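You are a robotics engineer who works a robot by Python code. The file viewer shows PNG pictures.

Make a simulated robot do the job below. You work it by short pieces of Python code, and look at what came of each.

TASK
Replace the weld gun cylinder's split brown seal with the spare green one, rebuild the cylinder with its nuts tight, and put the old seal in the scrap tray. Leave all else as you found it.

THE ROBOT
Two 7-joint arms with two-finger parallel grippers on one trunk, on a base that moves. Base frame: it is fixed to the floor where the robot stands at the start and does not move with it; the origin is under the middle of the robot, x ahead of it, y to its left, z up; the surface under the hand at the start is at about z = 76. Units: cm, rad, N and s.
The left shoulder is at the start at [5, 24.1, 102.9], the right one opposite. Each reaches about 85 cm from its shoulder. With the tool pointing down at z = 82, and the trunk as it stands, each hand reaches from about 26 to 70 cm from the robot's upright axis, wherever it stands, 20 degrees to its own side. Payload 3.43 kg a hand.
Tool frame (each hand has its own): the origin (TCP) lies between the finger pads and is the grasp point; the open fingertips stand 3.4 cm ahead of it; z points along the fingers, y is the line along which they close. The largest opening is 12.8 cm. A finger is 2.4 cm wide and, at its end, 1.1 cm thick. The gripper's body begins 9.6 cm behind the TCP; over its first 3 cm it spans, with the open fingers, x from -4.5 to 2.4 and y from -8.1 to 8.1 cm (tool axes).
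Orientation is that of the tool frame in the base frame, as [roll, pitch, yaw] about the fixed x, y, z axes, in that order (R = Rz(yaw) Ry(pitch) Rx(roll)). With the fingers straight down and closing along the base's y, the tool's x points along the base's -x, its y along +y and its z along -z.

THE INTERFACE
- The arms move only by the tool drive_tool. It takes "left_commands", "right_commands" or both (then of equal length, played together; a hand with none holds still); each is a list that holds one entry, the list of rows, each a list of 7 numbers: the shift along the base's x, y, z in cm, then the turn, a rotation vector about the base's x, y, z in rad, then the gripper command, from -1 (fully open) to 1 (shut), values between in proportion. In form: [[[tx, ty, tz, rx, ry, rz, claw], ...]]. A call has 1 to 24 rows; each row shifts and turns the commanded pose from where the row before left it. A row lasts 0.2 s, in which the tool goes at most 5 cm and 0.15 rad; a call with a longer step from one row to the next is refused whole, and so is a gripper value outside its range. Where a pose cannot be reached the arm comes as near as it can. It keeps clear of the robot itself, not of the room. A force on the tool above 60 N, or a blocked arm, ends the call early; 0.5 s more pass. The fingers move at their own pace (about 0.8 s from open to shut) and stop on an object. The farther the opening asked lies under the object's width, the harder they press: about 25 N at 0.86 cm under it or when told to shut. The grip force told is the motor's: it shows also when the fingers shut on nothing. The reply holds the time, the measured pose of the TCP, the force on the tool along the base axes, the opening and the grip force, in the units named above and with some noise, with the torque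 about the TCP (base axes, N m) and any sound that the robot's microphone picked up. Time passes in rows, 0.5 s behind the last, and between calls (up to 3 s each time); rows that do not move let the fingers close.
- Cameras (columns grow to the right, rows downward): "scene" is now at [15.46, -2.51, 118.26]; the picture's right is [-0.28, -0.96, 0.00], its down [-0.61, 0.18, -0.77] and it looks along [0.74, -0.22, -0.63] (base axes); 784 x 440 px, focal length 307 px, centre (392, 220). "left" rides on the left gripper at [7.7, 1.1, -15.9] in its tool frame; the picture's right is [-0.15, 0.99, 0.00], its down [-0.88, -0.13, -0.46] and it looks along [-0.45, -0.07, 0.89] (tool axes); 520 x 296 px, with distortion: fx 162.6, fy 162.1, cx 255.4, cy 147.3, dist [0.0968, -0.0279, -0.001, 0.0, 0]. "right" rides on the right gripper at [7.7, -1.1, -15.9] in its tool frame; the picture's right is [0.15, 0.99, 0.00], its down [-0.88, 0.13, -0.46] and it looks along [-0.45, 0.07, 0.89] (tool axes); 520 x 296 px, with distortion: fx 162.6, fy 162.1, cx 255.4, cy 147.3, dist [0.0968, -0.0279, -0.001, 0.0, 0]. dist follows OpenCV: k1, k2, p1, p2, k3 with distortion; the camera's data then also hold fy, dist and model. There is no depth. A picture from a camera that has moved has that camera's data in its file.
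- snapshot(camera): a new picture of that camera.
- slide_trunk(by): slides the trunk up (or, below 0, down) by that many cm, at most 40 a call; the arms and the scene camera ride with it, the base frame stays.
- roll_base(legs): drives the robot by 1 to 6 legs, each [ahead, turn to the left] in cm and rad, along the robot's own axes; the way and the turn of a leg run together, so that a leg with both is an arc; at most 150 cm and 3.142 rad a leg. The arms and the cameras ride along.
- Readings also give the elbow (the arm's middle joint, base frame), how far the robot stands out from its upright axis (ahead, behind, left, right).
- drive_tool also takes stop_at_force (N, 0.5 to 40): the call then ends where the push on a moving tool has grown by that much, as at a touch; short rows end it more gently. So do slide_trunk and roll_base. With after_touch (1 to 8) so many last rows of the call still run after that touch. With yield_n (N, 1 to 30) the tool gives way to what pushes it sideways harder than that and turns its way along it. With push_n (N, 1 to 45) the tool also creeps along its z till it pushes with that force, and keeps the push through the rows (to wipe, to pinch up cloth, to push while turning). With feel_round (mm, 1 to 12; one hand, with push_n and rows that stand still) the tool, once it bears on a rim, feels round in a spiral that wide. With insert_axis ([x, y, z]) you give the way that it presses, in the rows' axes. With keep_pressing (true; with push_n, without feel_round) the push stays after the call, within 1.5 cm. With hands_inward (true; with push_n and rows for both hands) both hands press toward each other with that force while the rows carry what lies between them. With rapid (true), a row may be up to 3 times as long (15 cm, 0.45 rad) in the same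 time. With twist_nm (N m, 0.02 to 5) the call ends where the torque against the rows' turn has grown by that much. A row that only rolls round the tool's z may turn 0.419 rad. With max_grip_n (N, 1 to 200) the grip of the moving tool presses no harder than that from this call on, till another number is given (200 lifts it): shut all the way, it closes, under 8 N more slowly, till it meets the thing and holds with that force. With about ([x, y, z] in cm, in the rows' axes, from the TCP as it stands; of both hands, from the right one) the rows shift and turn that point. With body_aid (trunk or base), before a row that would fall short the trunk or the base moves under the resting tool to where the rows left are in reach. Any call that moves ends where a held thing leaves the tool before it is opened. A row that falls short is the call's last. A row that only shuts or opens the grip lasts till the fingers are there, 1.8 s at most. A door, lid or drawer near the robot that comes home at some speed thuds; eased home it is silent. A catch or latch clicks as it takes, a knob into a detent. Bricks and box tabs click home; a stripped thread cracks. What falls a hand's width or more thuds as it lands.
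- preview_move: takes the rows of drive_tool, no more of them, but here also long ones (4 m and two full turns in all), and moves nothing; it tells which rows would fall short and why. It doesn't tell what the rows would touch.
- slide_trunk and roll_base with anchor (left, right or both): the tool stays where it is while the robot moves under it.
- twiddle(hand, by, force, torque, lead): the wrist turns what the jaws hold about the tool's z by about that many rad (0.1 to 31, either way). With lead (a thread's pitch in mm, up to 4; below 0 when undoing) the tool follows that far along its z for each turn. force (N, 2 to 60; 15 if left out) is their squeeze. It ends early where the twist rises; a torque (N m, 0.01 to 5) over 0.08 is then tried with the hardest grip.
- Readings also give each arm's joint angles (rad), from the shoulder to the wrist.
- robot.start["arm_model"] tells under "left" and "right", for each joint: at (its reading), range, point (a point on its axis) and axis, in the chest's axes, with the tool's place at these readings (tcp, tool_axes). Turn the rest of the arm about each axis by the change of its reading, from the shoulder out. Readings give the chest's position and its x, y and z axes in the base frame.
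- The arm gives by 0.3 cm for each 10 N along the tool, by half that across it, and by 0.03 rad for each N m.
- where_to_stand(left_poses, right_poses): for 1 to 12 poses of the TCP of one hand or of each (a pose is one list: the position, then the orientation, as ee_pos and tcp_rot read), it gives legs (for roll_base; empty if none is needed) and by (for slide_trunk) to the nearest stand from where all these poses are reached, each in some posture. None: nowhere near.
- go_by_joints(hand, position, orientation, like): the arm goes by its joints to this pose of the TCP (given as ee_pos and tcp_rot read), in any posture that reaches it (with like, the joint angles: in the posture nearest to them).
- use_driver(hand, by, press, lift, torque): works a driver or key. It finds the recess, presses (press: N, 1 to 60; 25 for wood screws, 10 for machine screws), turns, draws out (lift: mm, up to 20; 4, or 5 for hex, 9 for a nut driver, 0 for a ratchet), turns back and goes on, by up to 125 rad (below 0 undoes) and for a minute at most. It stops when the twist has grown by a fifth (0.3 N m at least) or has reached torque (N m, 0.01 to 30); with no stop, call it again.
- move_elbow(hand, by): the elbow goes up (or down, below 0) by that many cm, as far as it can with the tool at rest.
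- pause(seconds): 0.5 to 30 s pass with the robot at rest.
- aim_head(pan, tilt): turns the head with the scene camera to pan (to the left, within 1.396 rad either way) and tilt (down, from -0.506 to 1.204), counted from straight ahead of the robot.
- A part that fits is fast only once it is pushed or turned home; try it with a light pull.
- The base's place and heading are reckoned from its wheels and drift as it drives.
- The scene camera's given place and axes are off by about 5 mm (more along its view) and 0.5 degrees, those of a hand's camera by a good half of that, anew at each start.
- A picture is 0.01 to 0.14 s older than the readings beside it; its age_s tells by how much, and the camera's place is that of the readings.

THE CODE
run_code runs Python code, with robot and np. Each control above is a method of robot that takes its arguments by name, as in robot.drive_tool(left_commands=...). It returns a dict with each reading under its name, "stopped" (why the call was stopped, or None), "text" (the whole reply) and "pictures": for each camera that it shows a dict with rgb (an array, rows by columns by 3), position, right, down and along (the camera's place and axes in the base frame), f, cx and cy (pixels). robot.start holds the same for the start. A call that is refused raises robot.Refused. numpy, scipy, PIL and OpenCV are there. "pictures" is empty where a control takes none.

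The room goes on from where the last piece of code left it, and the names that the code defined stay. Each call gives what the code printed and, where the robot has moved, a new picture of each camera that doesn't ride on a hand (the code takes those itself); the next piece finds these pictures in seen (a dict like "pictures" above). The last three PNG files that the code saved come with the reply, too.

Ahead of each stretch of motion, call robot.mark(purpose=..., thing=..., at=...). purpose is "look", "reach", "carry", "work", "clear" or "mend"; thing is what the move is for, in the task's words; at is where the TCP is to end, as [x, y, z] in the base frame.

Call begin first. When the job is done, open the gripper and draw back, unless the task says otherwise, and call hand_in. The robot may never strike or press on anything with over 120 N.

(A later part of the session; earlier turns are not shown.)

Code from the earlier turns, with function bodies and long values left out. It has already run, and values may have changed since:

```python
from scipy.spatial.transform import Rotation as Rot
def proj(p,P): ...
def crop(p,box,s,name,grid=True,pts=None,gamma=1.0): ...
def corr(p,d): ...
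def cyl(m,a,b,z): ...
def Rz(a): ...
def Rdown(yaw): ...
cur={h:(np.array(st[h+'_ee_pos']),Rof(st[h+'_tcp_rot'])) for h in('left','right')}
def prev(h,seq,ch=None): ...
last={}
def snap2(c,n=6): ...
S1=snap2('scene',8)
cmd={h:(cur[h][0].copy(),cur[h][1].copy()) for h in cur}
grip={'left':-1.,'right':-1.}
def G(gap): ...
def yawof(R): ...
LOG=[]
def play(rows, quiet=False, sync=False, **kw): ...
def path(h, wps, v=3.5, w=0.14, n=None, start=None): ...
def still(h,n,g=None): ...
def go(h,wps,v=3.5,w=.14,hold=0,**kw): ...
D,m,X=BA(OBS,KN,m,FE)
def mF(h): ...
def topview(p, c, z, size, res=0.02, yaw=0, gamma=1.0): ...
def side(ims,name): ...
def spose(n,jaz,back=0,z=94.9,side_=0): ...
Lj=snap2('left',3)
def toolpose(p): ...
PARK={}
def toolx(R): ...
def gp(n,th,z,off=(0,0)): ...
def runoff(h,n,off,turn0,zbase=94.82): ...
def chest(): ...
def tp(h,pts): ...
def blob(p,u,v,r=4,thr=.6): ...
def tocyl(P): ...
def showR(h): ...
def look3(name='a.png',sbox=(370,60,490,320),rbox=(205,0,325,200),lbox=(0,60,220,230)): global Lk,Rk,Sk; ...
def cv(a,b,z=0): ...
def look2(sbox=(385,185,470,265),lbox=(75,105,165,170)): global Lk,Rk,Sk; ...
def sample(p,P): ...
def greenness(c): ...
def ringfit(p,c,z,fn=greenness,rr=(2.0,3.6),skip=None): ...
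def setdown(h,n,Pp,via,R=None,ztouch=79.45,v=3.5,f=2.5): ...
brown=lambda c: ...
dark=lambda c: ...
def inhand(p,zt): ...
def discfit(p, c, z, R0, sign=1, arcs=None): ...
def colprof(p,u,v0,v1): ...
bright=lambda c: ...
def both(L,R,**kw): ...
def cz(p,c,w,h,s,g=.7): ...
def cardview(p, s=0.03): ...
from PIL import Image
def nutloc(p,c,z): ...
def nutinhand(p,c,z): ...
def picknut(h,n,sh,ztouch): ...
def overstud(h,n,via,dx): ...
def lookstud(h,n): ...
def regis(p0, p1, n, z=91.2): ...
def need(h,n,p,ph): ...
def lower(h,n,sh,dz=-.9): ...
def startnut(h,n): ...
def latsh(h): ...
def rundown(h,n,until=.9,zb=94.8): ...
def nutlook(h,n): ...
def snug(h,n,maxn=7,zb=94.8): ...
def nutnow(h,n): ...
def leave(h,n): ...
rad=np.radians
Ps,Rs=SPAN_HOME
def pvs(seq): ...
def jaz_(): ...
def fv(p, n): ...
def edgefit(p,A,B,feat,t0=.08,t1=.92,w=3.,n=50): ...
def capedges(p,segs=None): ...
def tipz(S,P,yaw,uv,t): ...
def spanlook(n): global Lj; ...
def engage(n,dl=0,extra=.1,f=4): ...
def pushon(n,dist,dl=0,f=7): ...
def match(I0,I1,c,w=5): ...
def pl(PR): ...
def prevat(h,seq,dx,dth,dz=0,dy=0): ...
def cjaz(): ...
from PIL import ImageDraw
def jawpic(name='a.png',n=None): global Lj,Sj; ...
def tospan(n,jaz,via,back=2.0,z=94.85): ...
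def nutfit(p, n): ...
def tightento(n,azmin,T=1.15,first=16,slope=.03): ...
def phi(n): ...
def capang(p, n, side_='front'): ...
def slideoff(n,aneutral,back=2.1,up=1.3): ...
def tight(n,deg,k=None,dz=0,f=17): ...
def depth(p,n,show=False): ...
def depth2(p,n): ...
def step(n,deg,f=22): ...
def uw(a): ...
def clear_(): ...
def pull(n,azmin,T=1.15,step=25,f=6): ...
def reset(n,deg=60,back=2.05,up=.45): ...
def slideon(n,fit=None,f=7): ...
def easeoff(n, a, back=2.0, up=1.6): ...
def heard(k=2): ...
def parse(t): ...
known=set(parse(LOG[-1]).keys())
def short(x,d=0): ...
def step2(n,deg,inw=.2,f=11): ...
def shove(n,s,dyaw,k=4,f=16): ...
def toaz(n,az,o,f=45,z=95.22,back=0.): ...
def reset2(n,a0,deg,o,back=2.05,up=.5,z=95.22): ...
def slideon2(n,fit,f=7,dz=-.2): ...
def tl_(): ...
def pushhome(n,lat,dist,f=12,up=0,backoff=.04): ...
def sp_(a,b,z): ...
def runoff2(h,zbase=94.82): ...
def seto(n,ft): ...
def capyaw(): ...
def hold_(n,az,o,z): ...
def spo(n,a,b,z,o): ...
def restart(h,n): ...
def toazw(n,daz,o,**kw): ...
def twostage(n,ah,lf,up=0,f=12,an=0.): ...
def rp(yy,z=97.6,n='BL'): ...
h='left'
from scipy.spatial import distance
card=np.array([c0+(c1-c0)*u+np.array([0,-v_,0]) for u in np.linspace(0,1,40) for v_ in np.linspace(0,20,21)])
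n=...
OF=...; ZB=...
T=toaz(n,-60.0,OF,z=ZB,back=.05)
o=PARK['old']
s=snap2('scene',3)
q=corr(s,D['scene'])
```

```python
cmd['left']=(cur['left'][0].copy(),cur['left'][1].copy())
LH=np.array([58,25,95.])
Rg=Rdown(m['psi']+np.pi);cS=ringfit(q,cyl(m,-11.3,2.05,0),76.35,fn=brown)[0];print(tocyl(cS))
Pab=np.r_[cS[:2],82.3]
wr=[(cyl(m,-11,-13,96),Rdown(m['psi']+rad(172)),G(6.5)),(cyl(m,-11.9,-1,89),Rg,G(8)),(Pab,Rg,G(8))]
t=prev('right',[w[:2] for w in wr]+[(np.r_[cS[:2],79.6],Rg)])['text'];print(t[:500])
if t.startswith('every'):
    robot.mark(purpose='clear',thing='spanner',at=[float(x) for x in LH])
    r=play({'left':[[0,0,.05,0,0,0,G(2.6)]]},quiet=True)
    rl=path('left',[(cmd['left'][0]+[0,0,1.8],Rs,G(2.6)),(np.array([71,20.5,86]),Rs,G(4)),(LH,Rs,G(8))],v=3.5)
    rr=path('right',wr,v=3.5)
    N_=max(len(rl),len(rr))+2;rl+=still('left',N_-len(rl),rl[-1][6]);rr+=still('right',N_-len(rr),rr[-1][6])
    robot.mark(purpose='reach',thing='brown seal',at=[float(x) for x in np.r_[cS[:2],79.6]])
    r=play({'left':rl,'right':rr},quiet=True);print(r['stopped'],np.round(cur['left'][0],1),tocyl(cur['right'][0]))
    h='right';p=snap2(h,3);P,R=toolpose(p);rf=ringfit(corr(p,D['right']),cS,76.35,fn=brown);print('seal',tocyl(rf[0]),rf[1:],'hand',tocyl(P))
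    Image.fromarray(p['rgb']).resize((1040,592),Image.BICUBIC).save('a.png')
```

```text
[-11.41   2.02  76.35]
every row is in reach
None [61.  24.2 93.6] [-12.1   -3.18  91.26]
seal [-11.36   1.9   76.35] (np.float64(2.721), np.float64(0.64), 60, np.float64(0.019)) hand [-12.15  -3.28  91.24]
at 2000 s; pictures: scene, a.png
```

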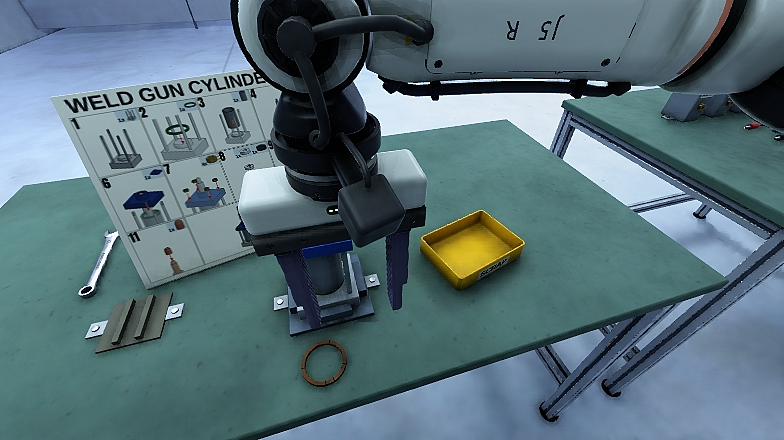

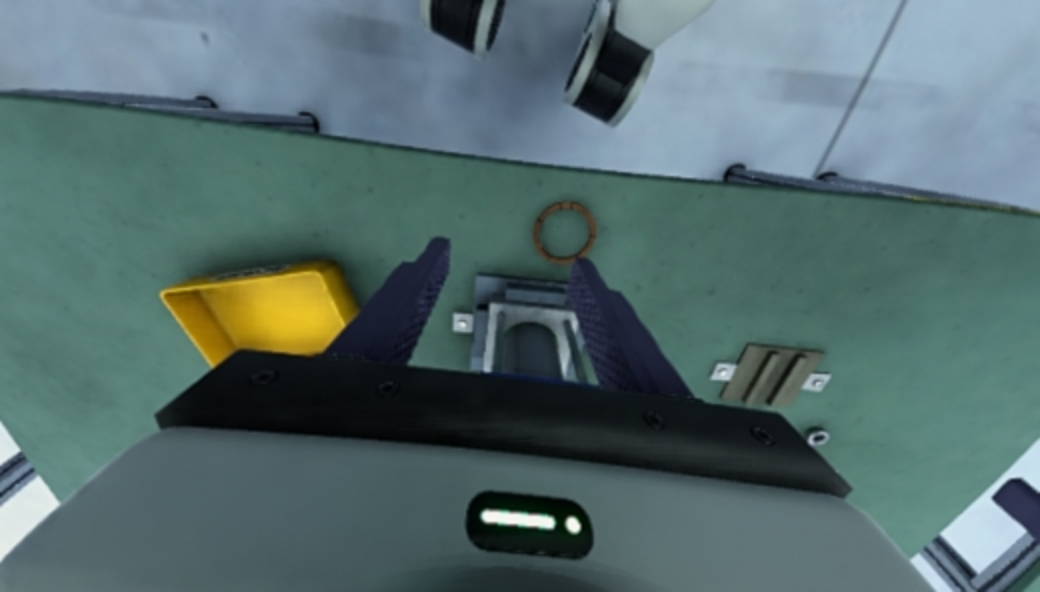

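```python
print(LOG[-1]);print(len(rl),len(rr),tocyl(cmd['right'][0]))
print('now',np.round(toolpose(snap2('right',1))[0],1),tocyl(toolpose(snap2('right',1))[0]))
```

```text
time_s: 1999.6
left_ee_pos: [60.95, 24.22, 93.56]
left_tcp_rot: [-3.14, 0.002, -0.164]
left_force: [0.3, -0.3, 0.0]
left_moment: [0.0, 0.02, -0.03]
left_finger_gap: 7.68
left_grip_force: 0.0
left_joint angles: [2.121, 1.564, -1.656, 1.852, -1.429, 2.014, 0.689]
left_elbow: [41.89, 43.15, 104.08]
left hand out of reach, approached as far as the arm can: row 8 (row 8: joint 6 at its end (1 is at the shoulder); short by 2.3 cm and 0.0 rad)
right_ee_pos: [38.86, -14.29, 91.26]
right_tcp_rot: [-3.13, 0.0, 2.861]
right_force: [0.2, -0.3, 0.2]
right_moment: [0.01, -0.03, -0.01]
right_finger_gap: 7.61
right_grip_force: 0.0
right_joint angles: [1.927, 0.112, -1.534, 1.751, -1.21, 1.592, -1.749]
right_elbow: [23.8, -39.82, 114.11]
left joints allow a turn about the tool's z of: [3.665, -2.269]
right joints allow a turn about the tool's z of: [5.585, -1.222]
trunk travel left (down, up): [-20.1, 20.1]
robot x, y, heading: [7.55, -0.77, -0.535]
stands out: [43.0, 28.0, 60.6, 30.5]
chest position: [7.82, -0.68, 102.87]
chest axes: [[0.8612, -0.5082, 0.0], [0.5082, 0.8612, 0.0001], [-0.0001, -0.0001, 1.0]]
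head pan, tilt: [0.0, 0.721]
14 14 [-11.41   2.02  82.3 ]
now [ 38.8 -14.4  91.2] [-12.15  -3.28  91.24]
at 2000 s; pictures: none, as the robot has not moved
```

```python
for hh in('left','right'): cmd[hh]=(cur[hh][0].copy(),cur[hh][1].copy())
grip['left']=rl[7][6];grip['right']=rr[7][6]
h='right';cS=cyl(m,-11.37,1.95,76.35)
robot.mark(purpose='reach',thing='brown seal',at=[float(x) for x in np.r_[cS[:2],79.6]])
r=go(h,[(cyl(m,-11.7,.8,86),Rg,G(8)),(np.r_[cS[:2],80.6],Rg,G(7.6))],v=3.,hold=1,quiet=True)
print(r['stopped'],tocyl(cur[h][0]),np.round(mF(h),1))
p=snap2(h,3);P,R=toolpose(p);rf=ringfit(corr(p,D['right']),cS,76.35,fn=brown);print('seal',tocyl(rf[0]),rf[1:],'hand',tocyl(P))
Image.fromarray(p['rgb']).resize((1040,592),Image.BICUBIC).save('a.png')
```

```text
None [-11.2    2.11  80.52] [ 0.7 -0.1  0. ]
seal [-11.35   1.98  76.35] (np.float64(2.743), np.float64(0.58), 60, np.float64(0.013)) hand [-11.45   1.97  80.6 ]
at 2002 s; pictures: scene, a.png
```

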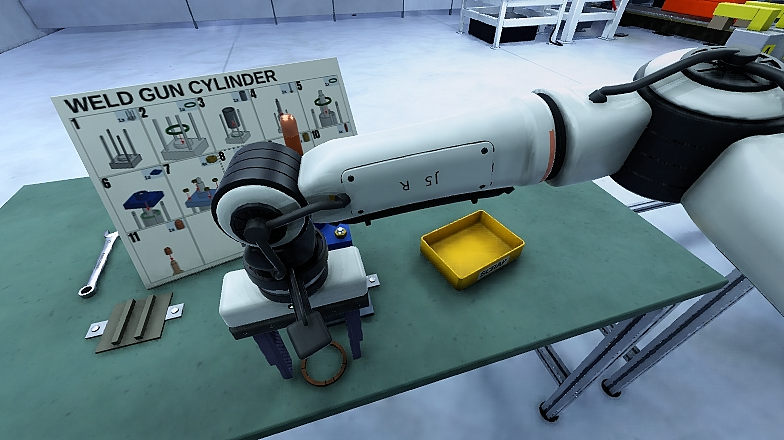

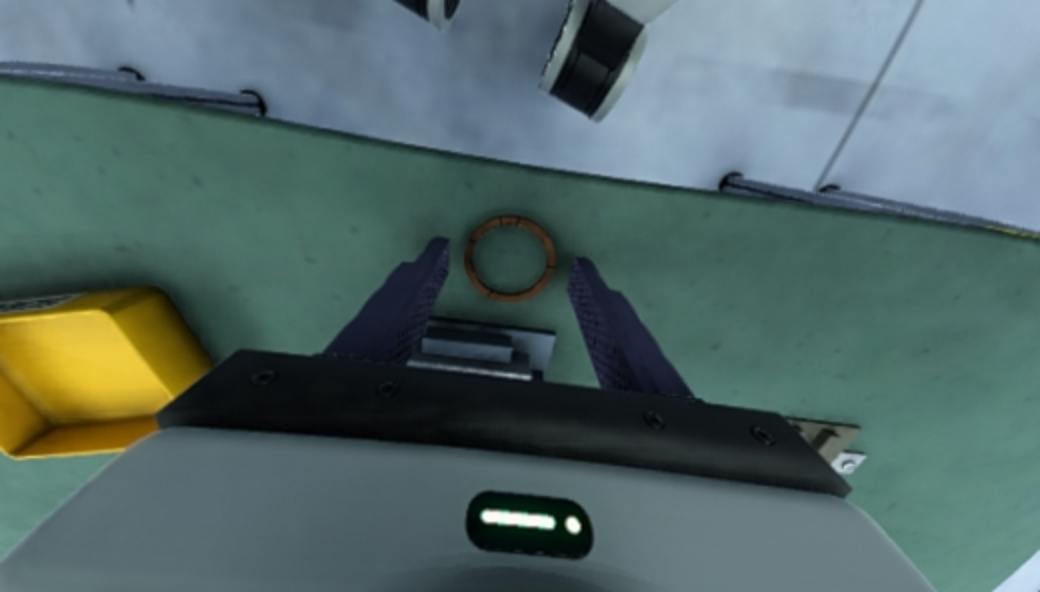

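```python
sh=cv(.08,0,0)
r=play({h:[list(sh/2+[0,0,-.25])+[0,0,0,G(7.6)]]*2+[[0,0,-.1,0,0,0,G(7.6)]]*9},stop_at_force=2.5,quiet=True);print(bool(r['stopped']),tocyl(cur[h][0]),np.round(mF(h),1))
r=play({h:[[0,0,.03,0,0,0,G(6.6)],[0,0,0,0,0,0,G(5.0)]]+still(h,2,G(5.0))},quiet=True);print('gap',last[h+'_finger_gap'],last[h+'_grip_force'],np.round(mF(h),1),tocyl(cur[h][0]))
p=snap2(h,2);Image.fromarray(p['rgb']).resize((1040,592),Image.BICUBIC).save('a.png')
Rt_=Rdown(np.pi);TC=np.array([46.05,-39.45])
wt=[(cmd[h][0]+[0,0,2.5],Rg),(cyl(m,-12.3,-3,86),Rg),(np.array([38.5,-27,87]),Rdown(rad(173))),(np.r_[TC+[-.6,1],85.5],Rt_),(np.r_[TC,81],Rt_),(np.r_[TC,79.8],Rt_)]
print(prev(h,wt)['text'][:400])
```

```text
True [-11.16   1.97  79.5 ] [-0.4 -0.2  0.1]
gap 5.8 24.8 [-0.2  0.1 -0.4] [-11.16   1.96  79.5 ]
every row is in reach
at 2006 s; pictures: scene, a.png
```

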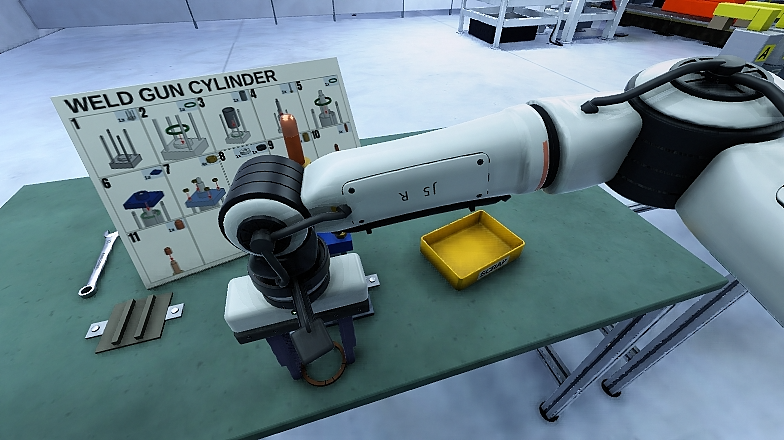

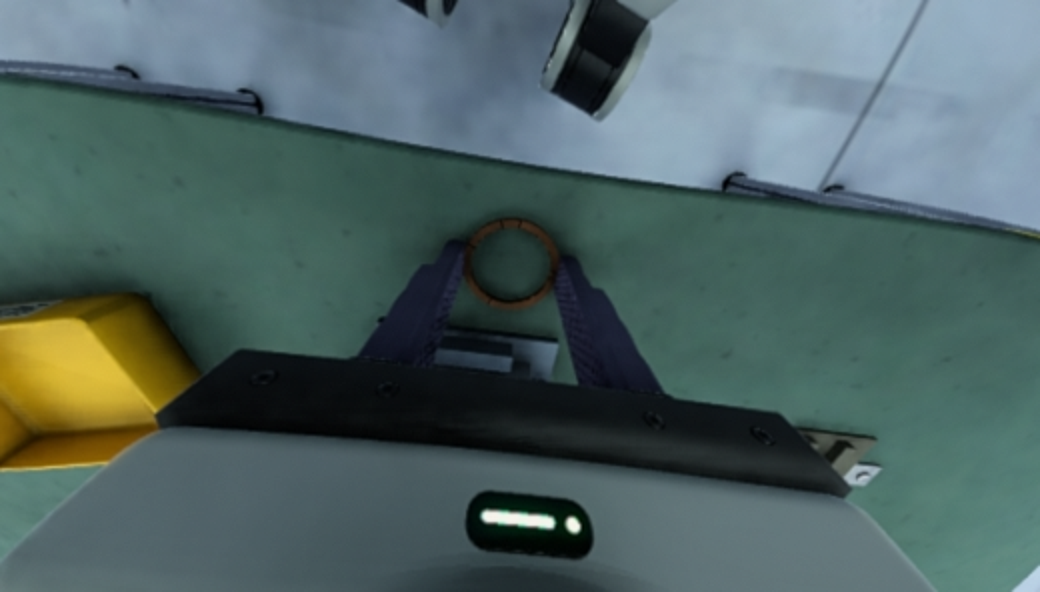

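```python
robot.mark(purpose='carry',thing='brown seal to the scrap tray',at=[float(TC[0]),float(TC[1]),79.8])
g_=G(5.0)
r=go(h,[(P_,R_,g_) for P_,R_ in wt[:4]]+[(np.r_[TC,82.5],Rt_,g_),(np.r_[TC,80.7],Rt_,g_)],v=3.2,quiet=True)
print(r['stopped'],np.round(cur[h][0],2),last[h+'_finger_gap'],np.round(mF(h),1),[ln for ln in r['text'].split('\n') if ln.split(': ')[0] not in known and 'mean' not in ln and 'joints allow' not in ln])
if not r['stopped'] and abs(last[h+'_finger_gap']-5.8)<.3 and np.linalg.norm(cur[h][0][:2]-TC)<.7:
    r=play({h:[[0,0,-.13,0,0,0,g_]]*11},stop_at_force=2.5,quiet=True);print(bool(r['stopped']),np.round(cur[h][0],2),np.round(mF(h),1))
p=snap2(h,2);Image.fromarray(p['rgb']).resize((1040,592),Image.BICUBIC).save('a.png')
```

```text
None [ 46.   -39.42  80.49] 5.8 [ 0.4 -0.1 -0.5] []
True [ 46.02 -39.47  79.81] [-0.3  0.   1.2]
at 2011 s; pictures: scene, a.png
```

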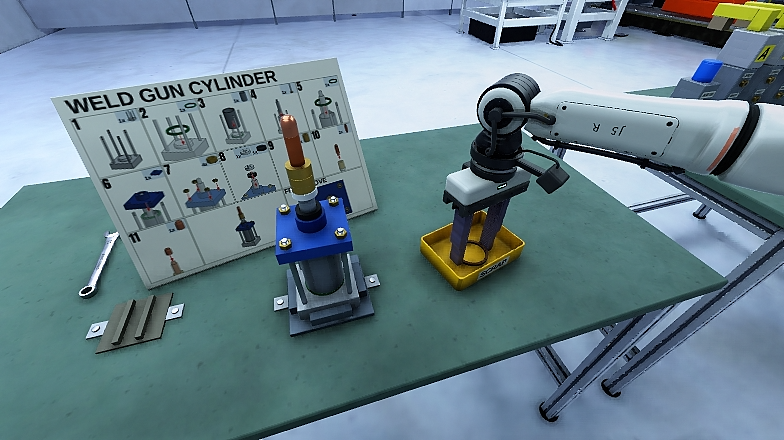

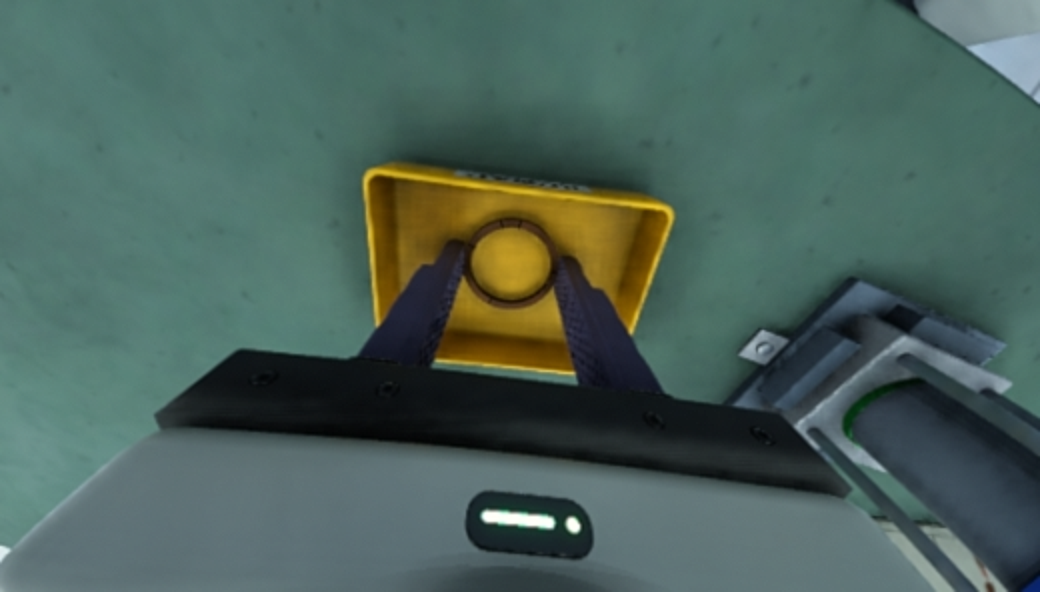

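```python
pT=snap2(h,4)
Pend=np.array([42,-41,95.])
robot.mark(purpose='clear',thing='brown seal',at=[float(x) for x in Pend])
r=play({h:[[0,0,.05,0,0,0,G(7.0)]]},quiet=True)
r=go(h,[(cmd[h][0]+[0,0,2],Rt_,G(7.0)),(np.r_[TC+[-.3,-.1],86],Rt_,G(7.0)),(Pend,Rt_,G(9))],v=3.5,hold=1,quiet=True)
print(r['stopped'],np.round(cur[h][0],1),last['right_finger_gap'],last['left_finger_gap'])
s=snap2('scene',6);pE=snap2(h,4)
side([crop(pT,(380,135,520,260),6,None,gamma=.7),cz(s,cyl(m,0,0,85.5),55,70,6)],'a.png')
Image.fromarray(pE['rgb']).resize((1040,592),Image.BICUBIC).save('b.png')
```

```text
None [ 41.9 -41.   94.9] 8.99 7.68
at 2014 s; pictures: scene, a.png, b.png
```

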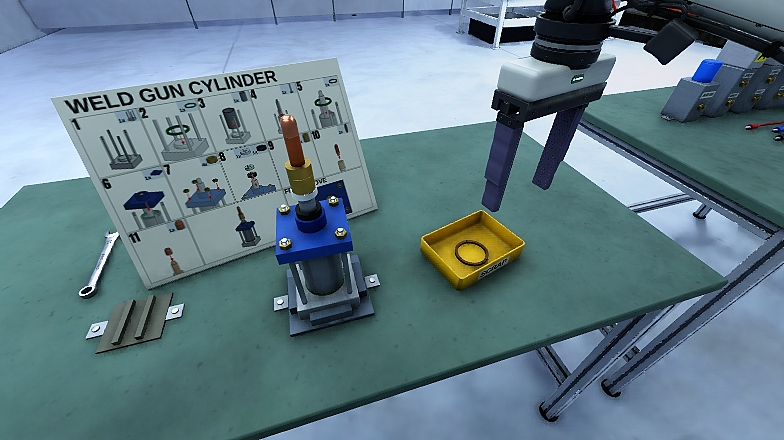

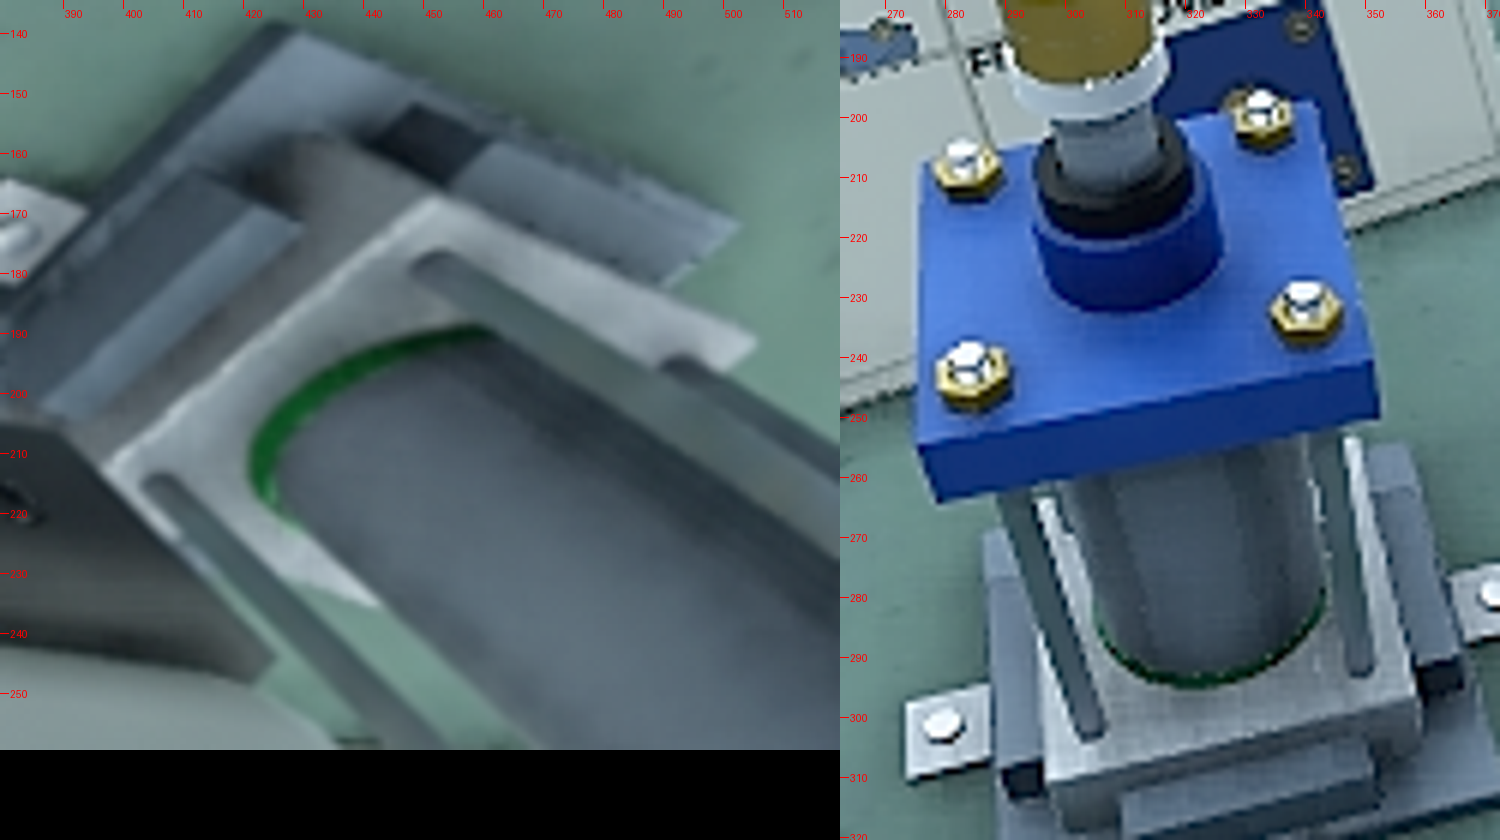

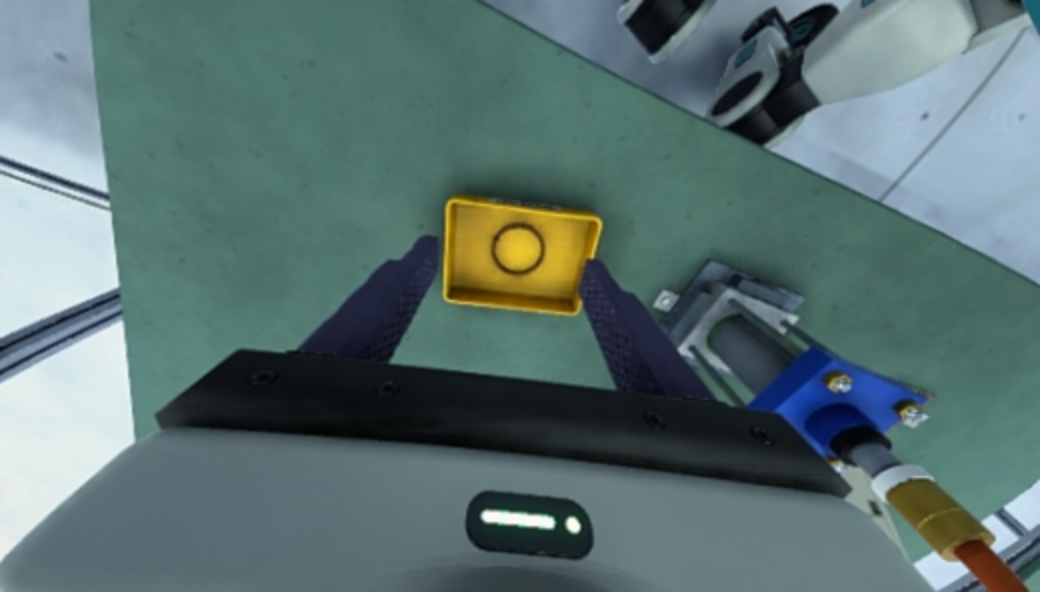

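```python
print('sounds',heard(len(LOG)))
qa=corr(S1,D['scene']);qb=corr(s,D['scene'])
c_=np.array([60,-10,76.2])
side([topview(qa,c_,76.2,(60,80),.12,0),topview(qb,c_,76.2,(60,80),.12,0)],'a.png')
def mk(pic,qq):
    u,v=proj(qq,cyl(m,0,0,96))[0].astype(int);box=(u-45,v-85,u+55,v+75);C=crop(pic,box,5,None);dr=ImageDraw.Draw(C)
    for P_ in [cyl(m,0,0,105.6)]+[cyl(m,a*4.49,b*4.49,91.2) for a in(-1,1) for b in(-1,1)]:
        x,y=(proj(qq,P_)[0]+.5-np.array(box[:2]))*5;dr.ellipse([x-3,y-3,x+3,y+3],fill=(255,0,0))
    return C
side([mk(S1,qa),mk(s,qb)],'b.png')
```

```text
sounds []
at 2014 s; pictures: a.png, b.png
```

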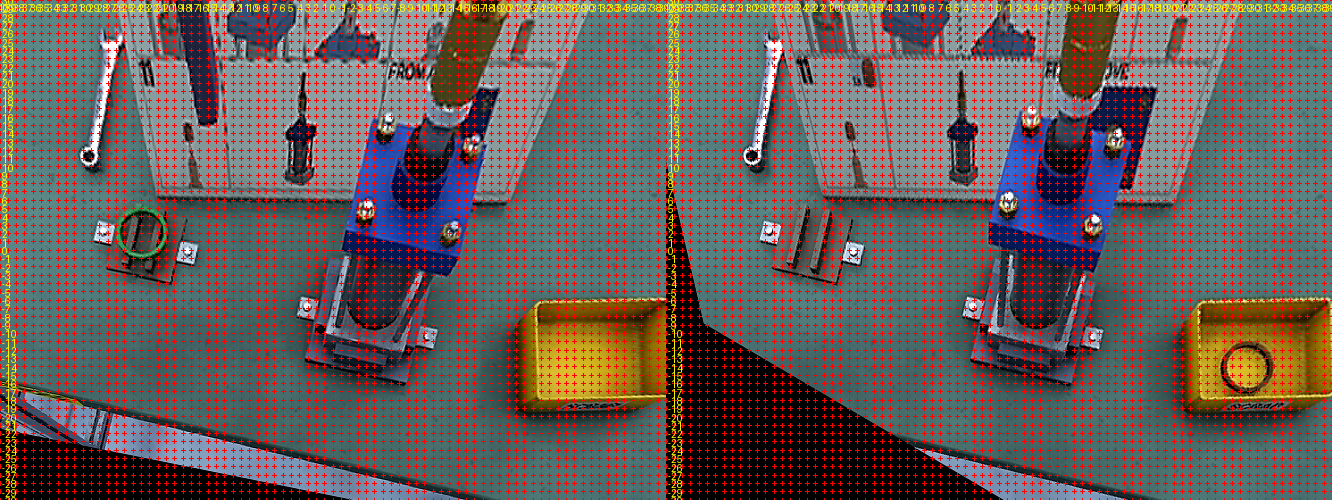

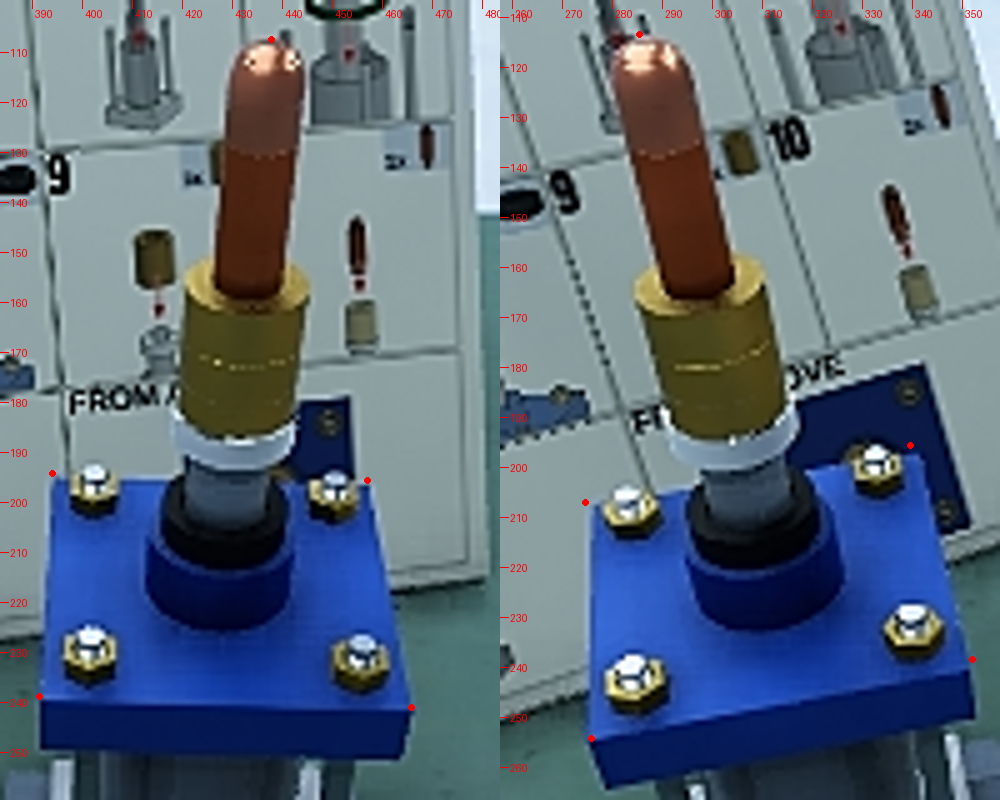

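Request:
hand_in()

```text
Handed in.
```

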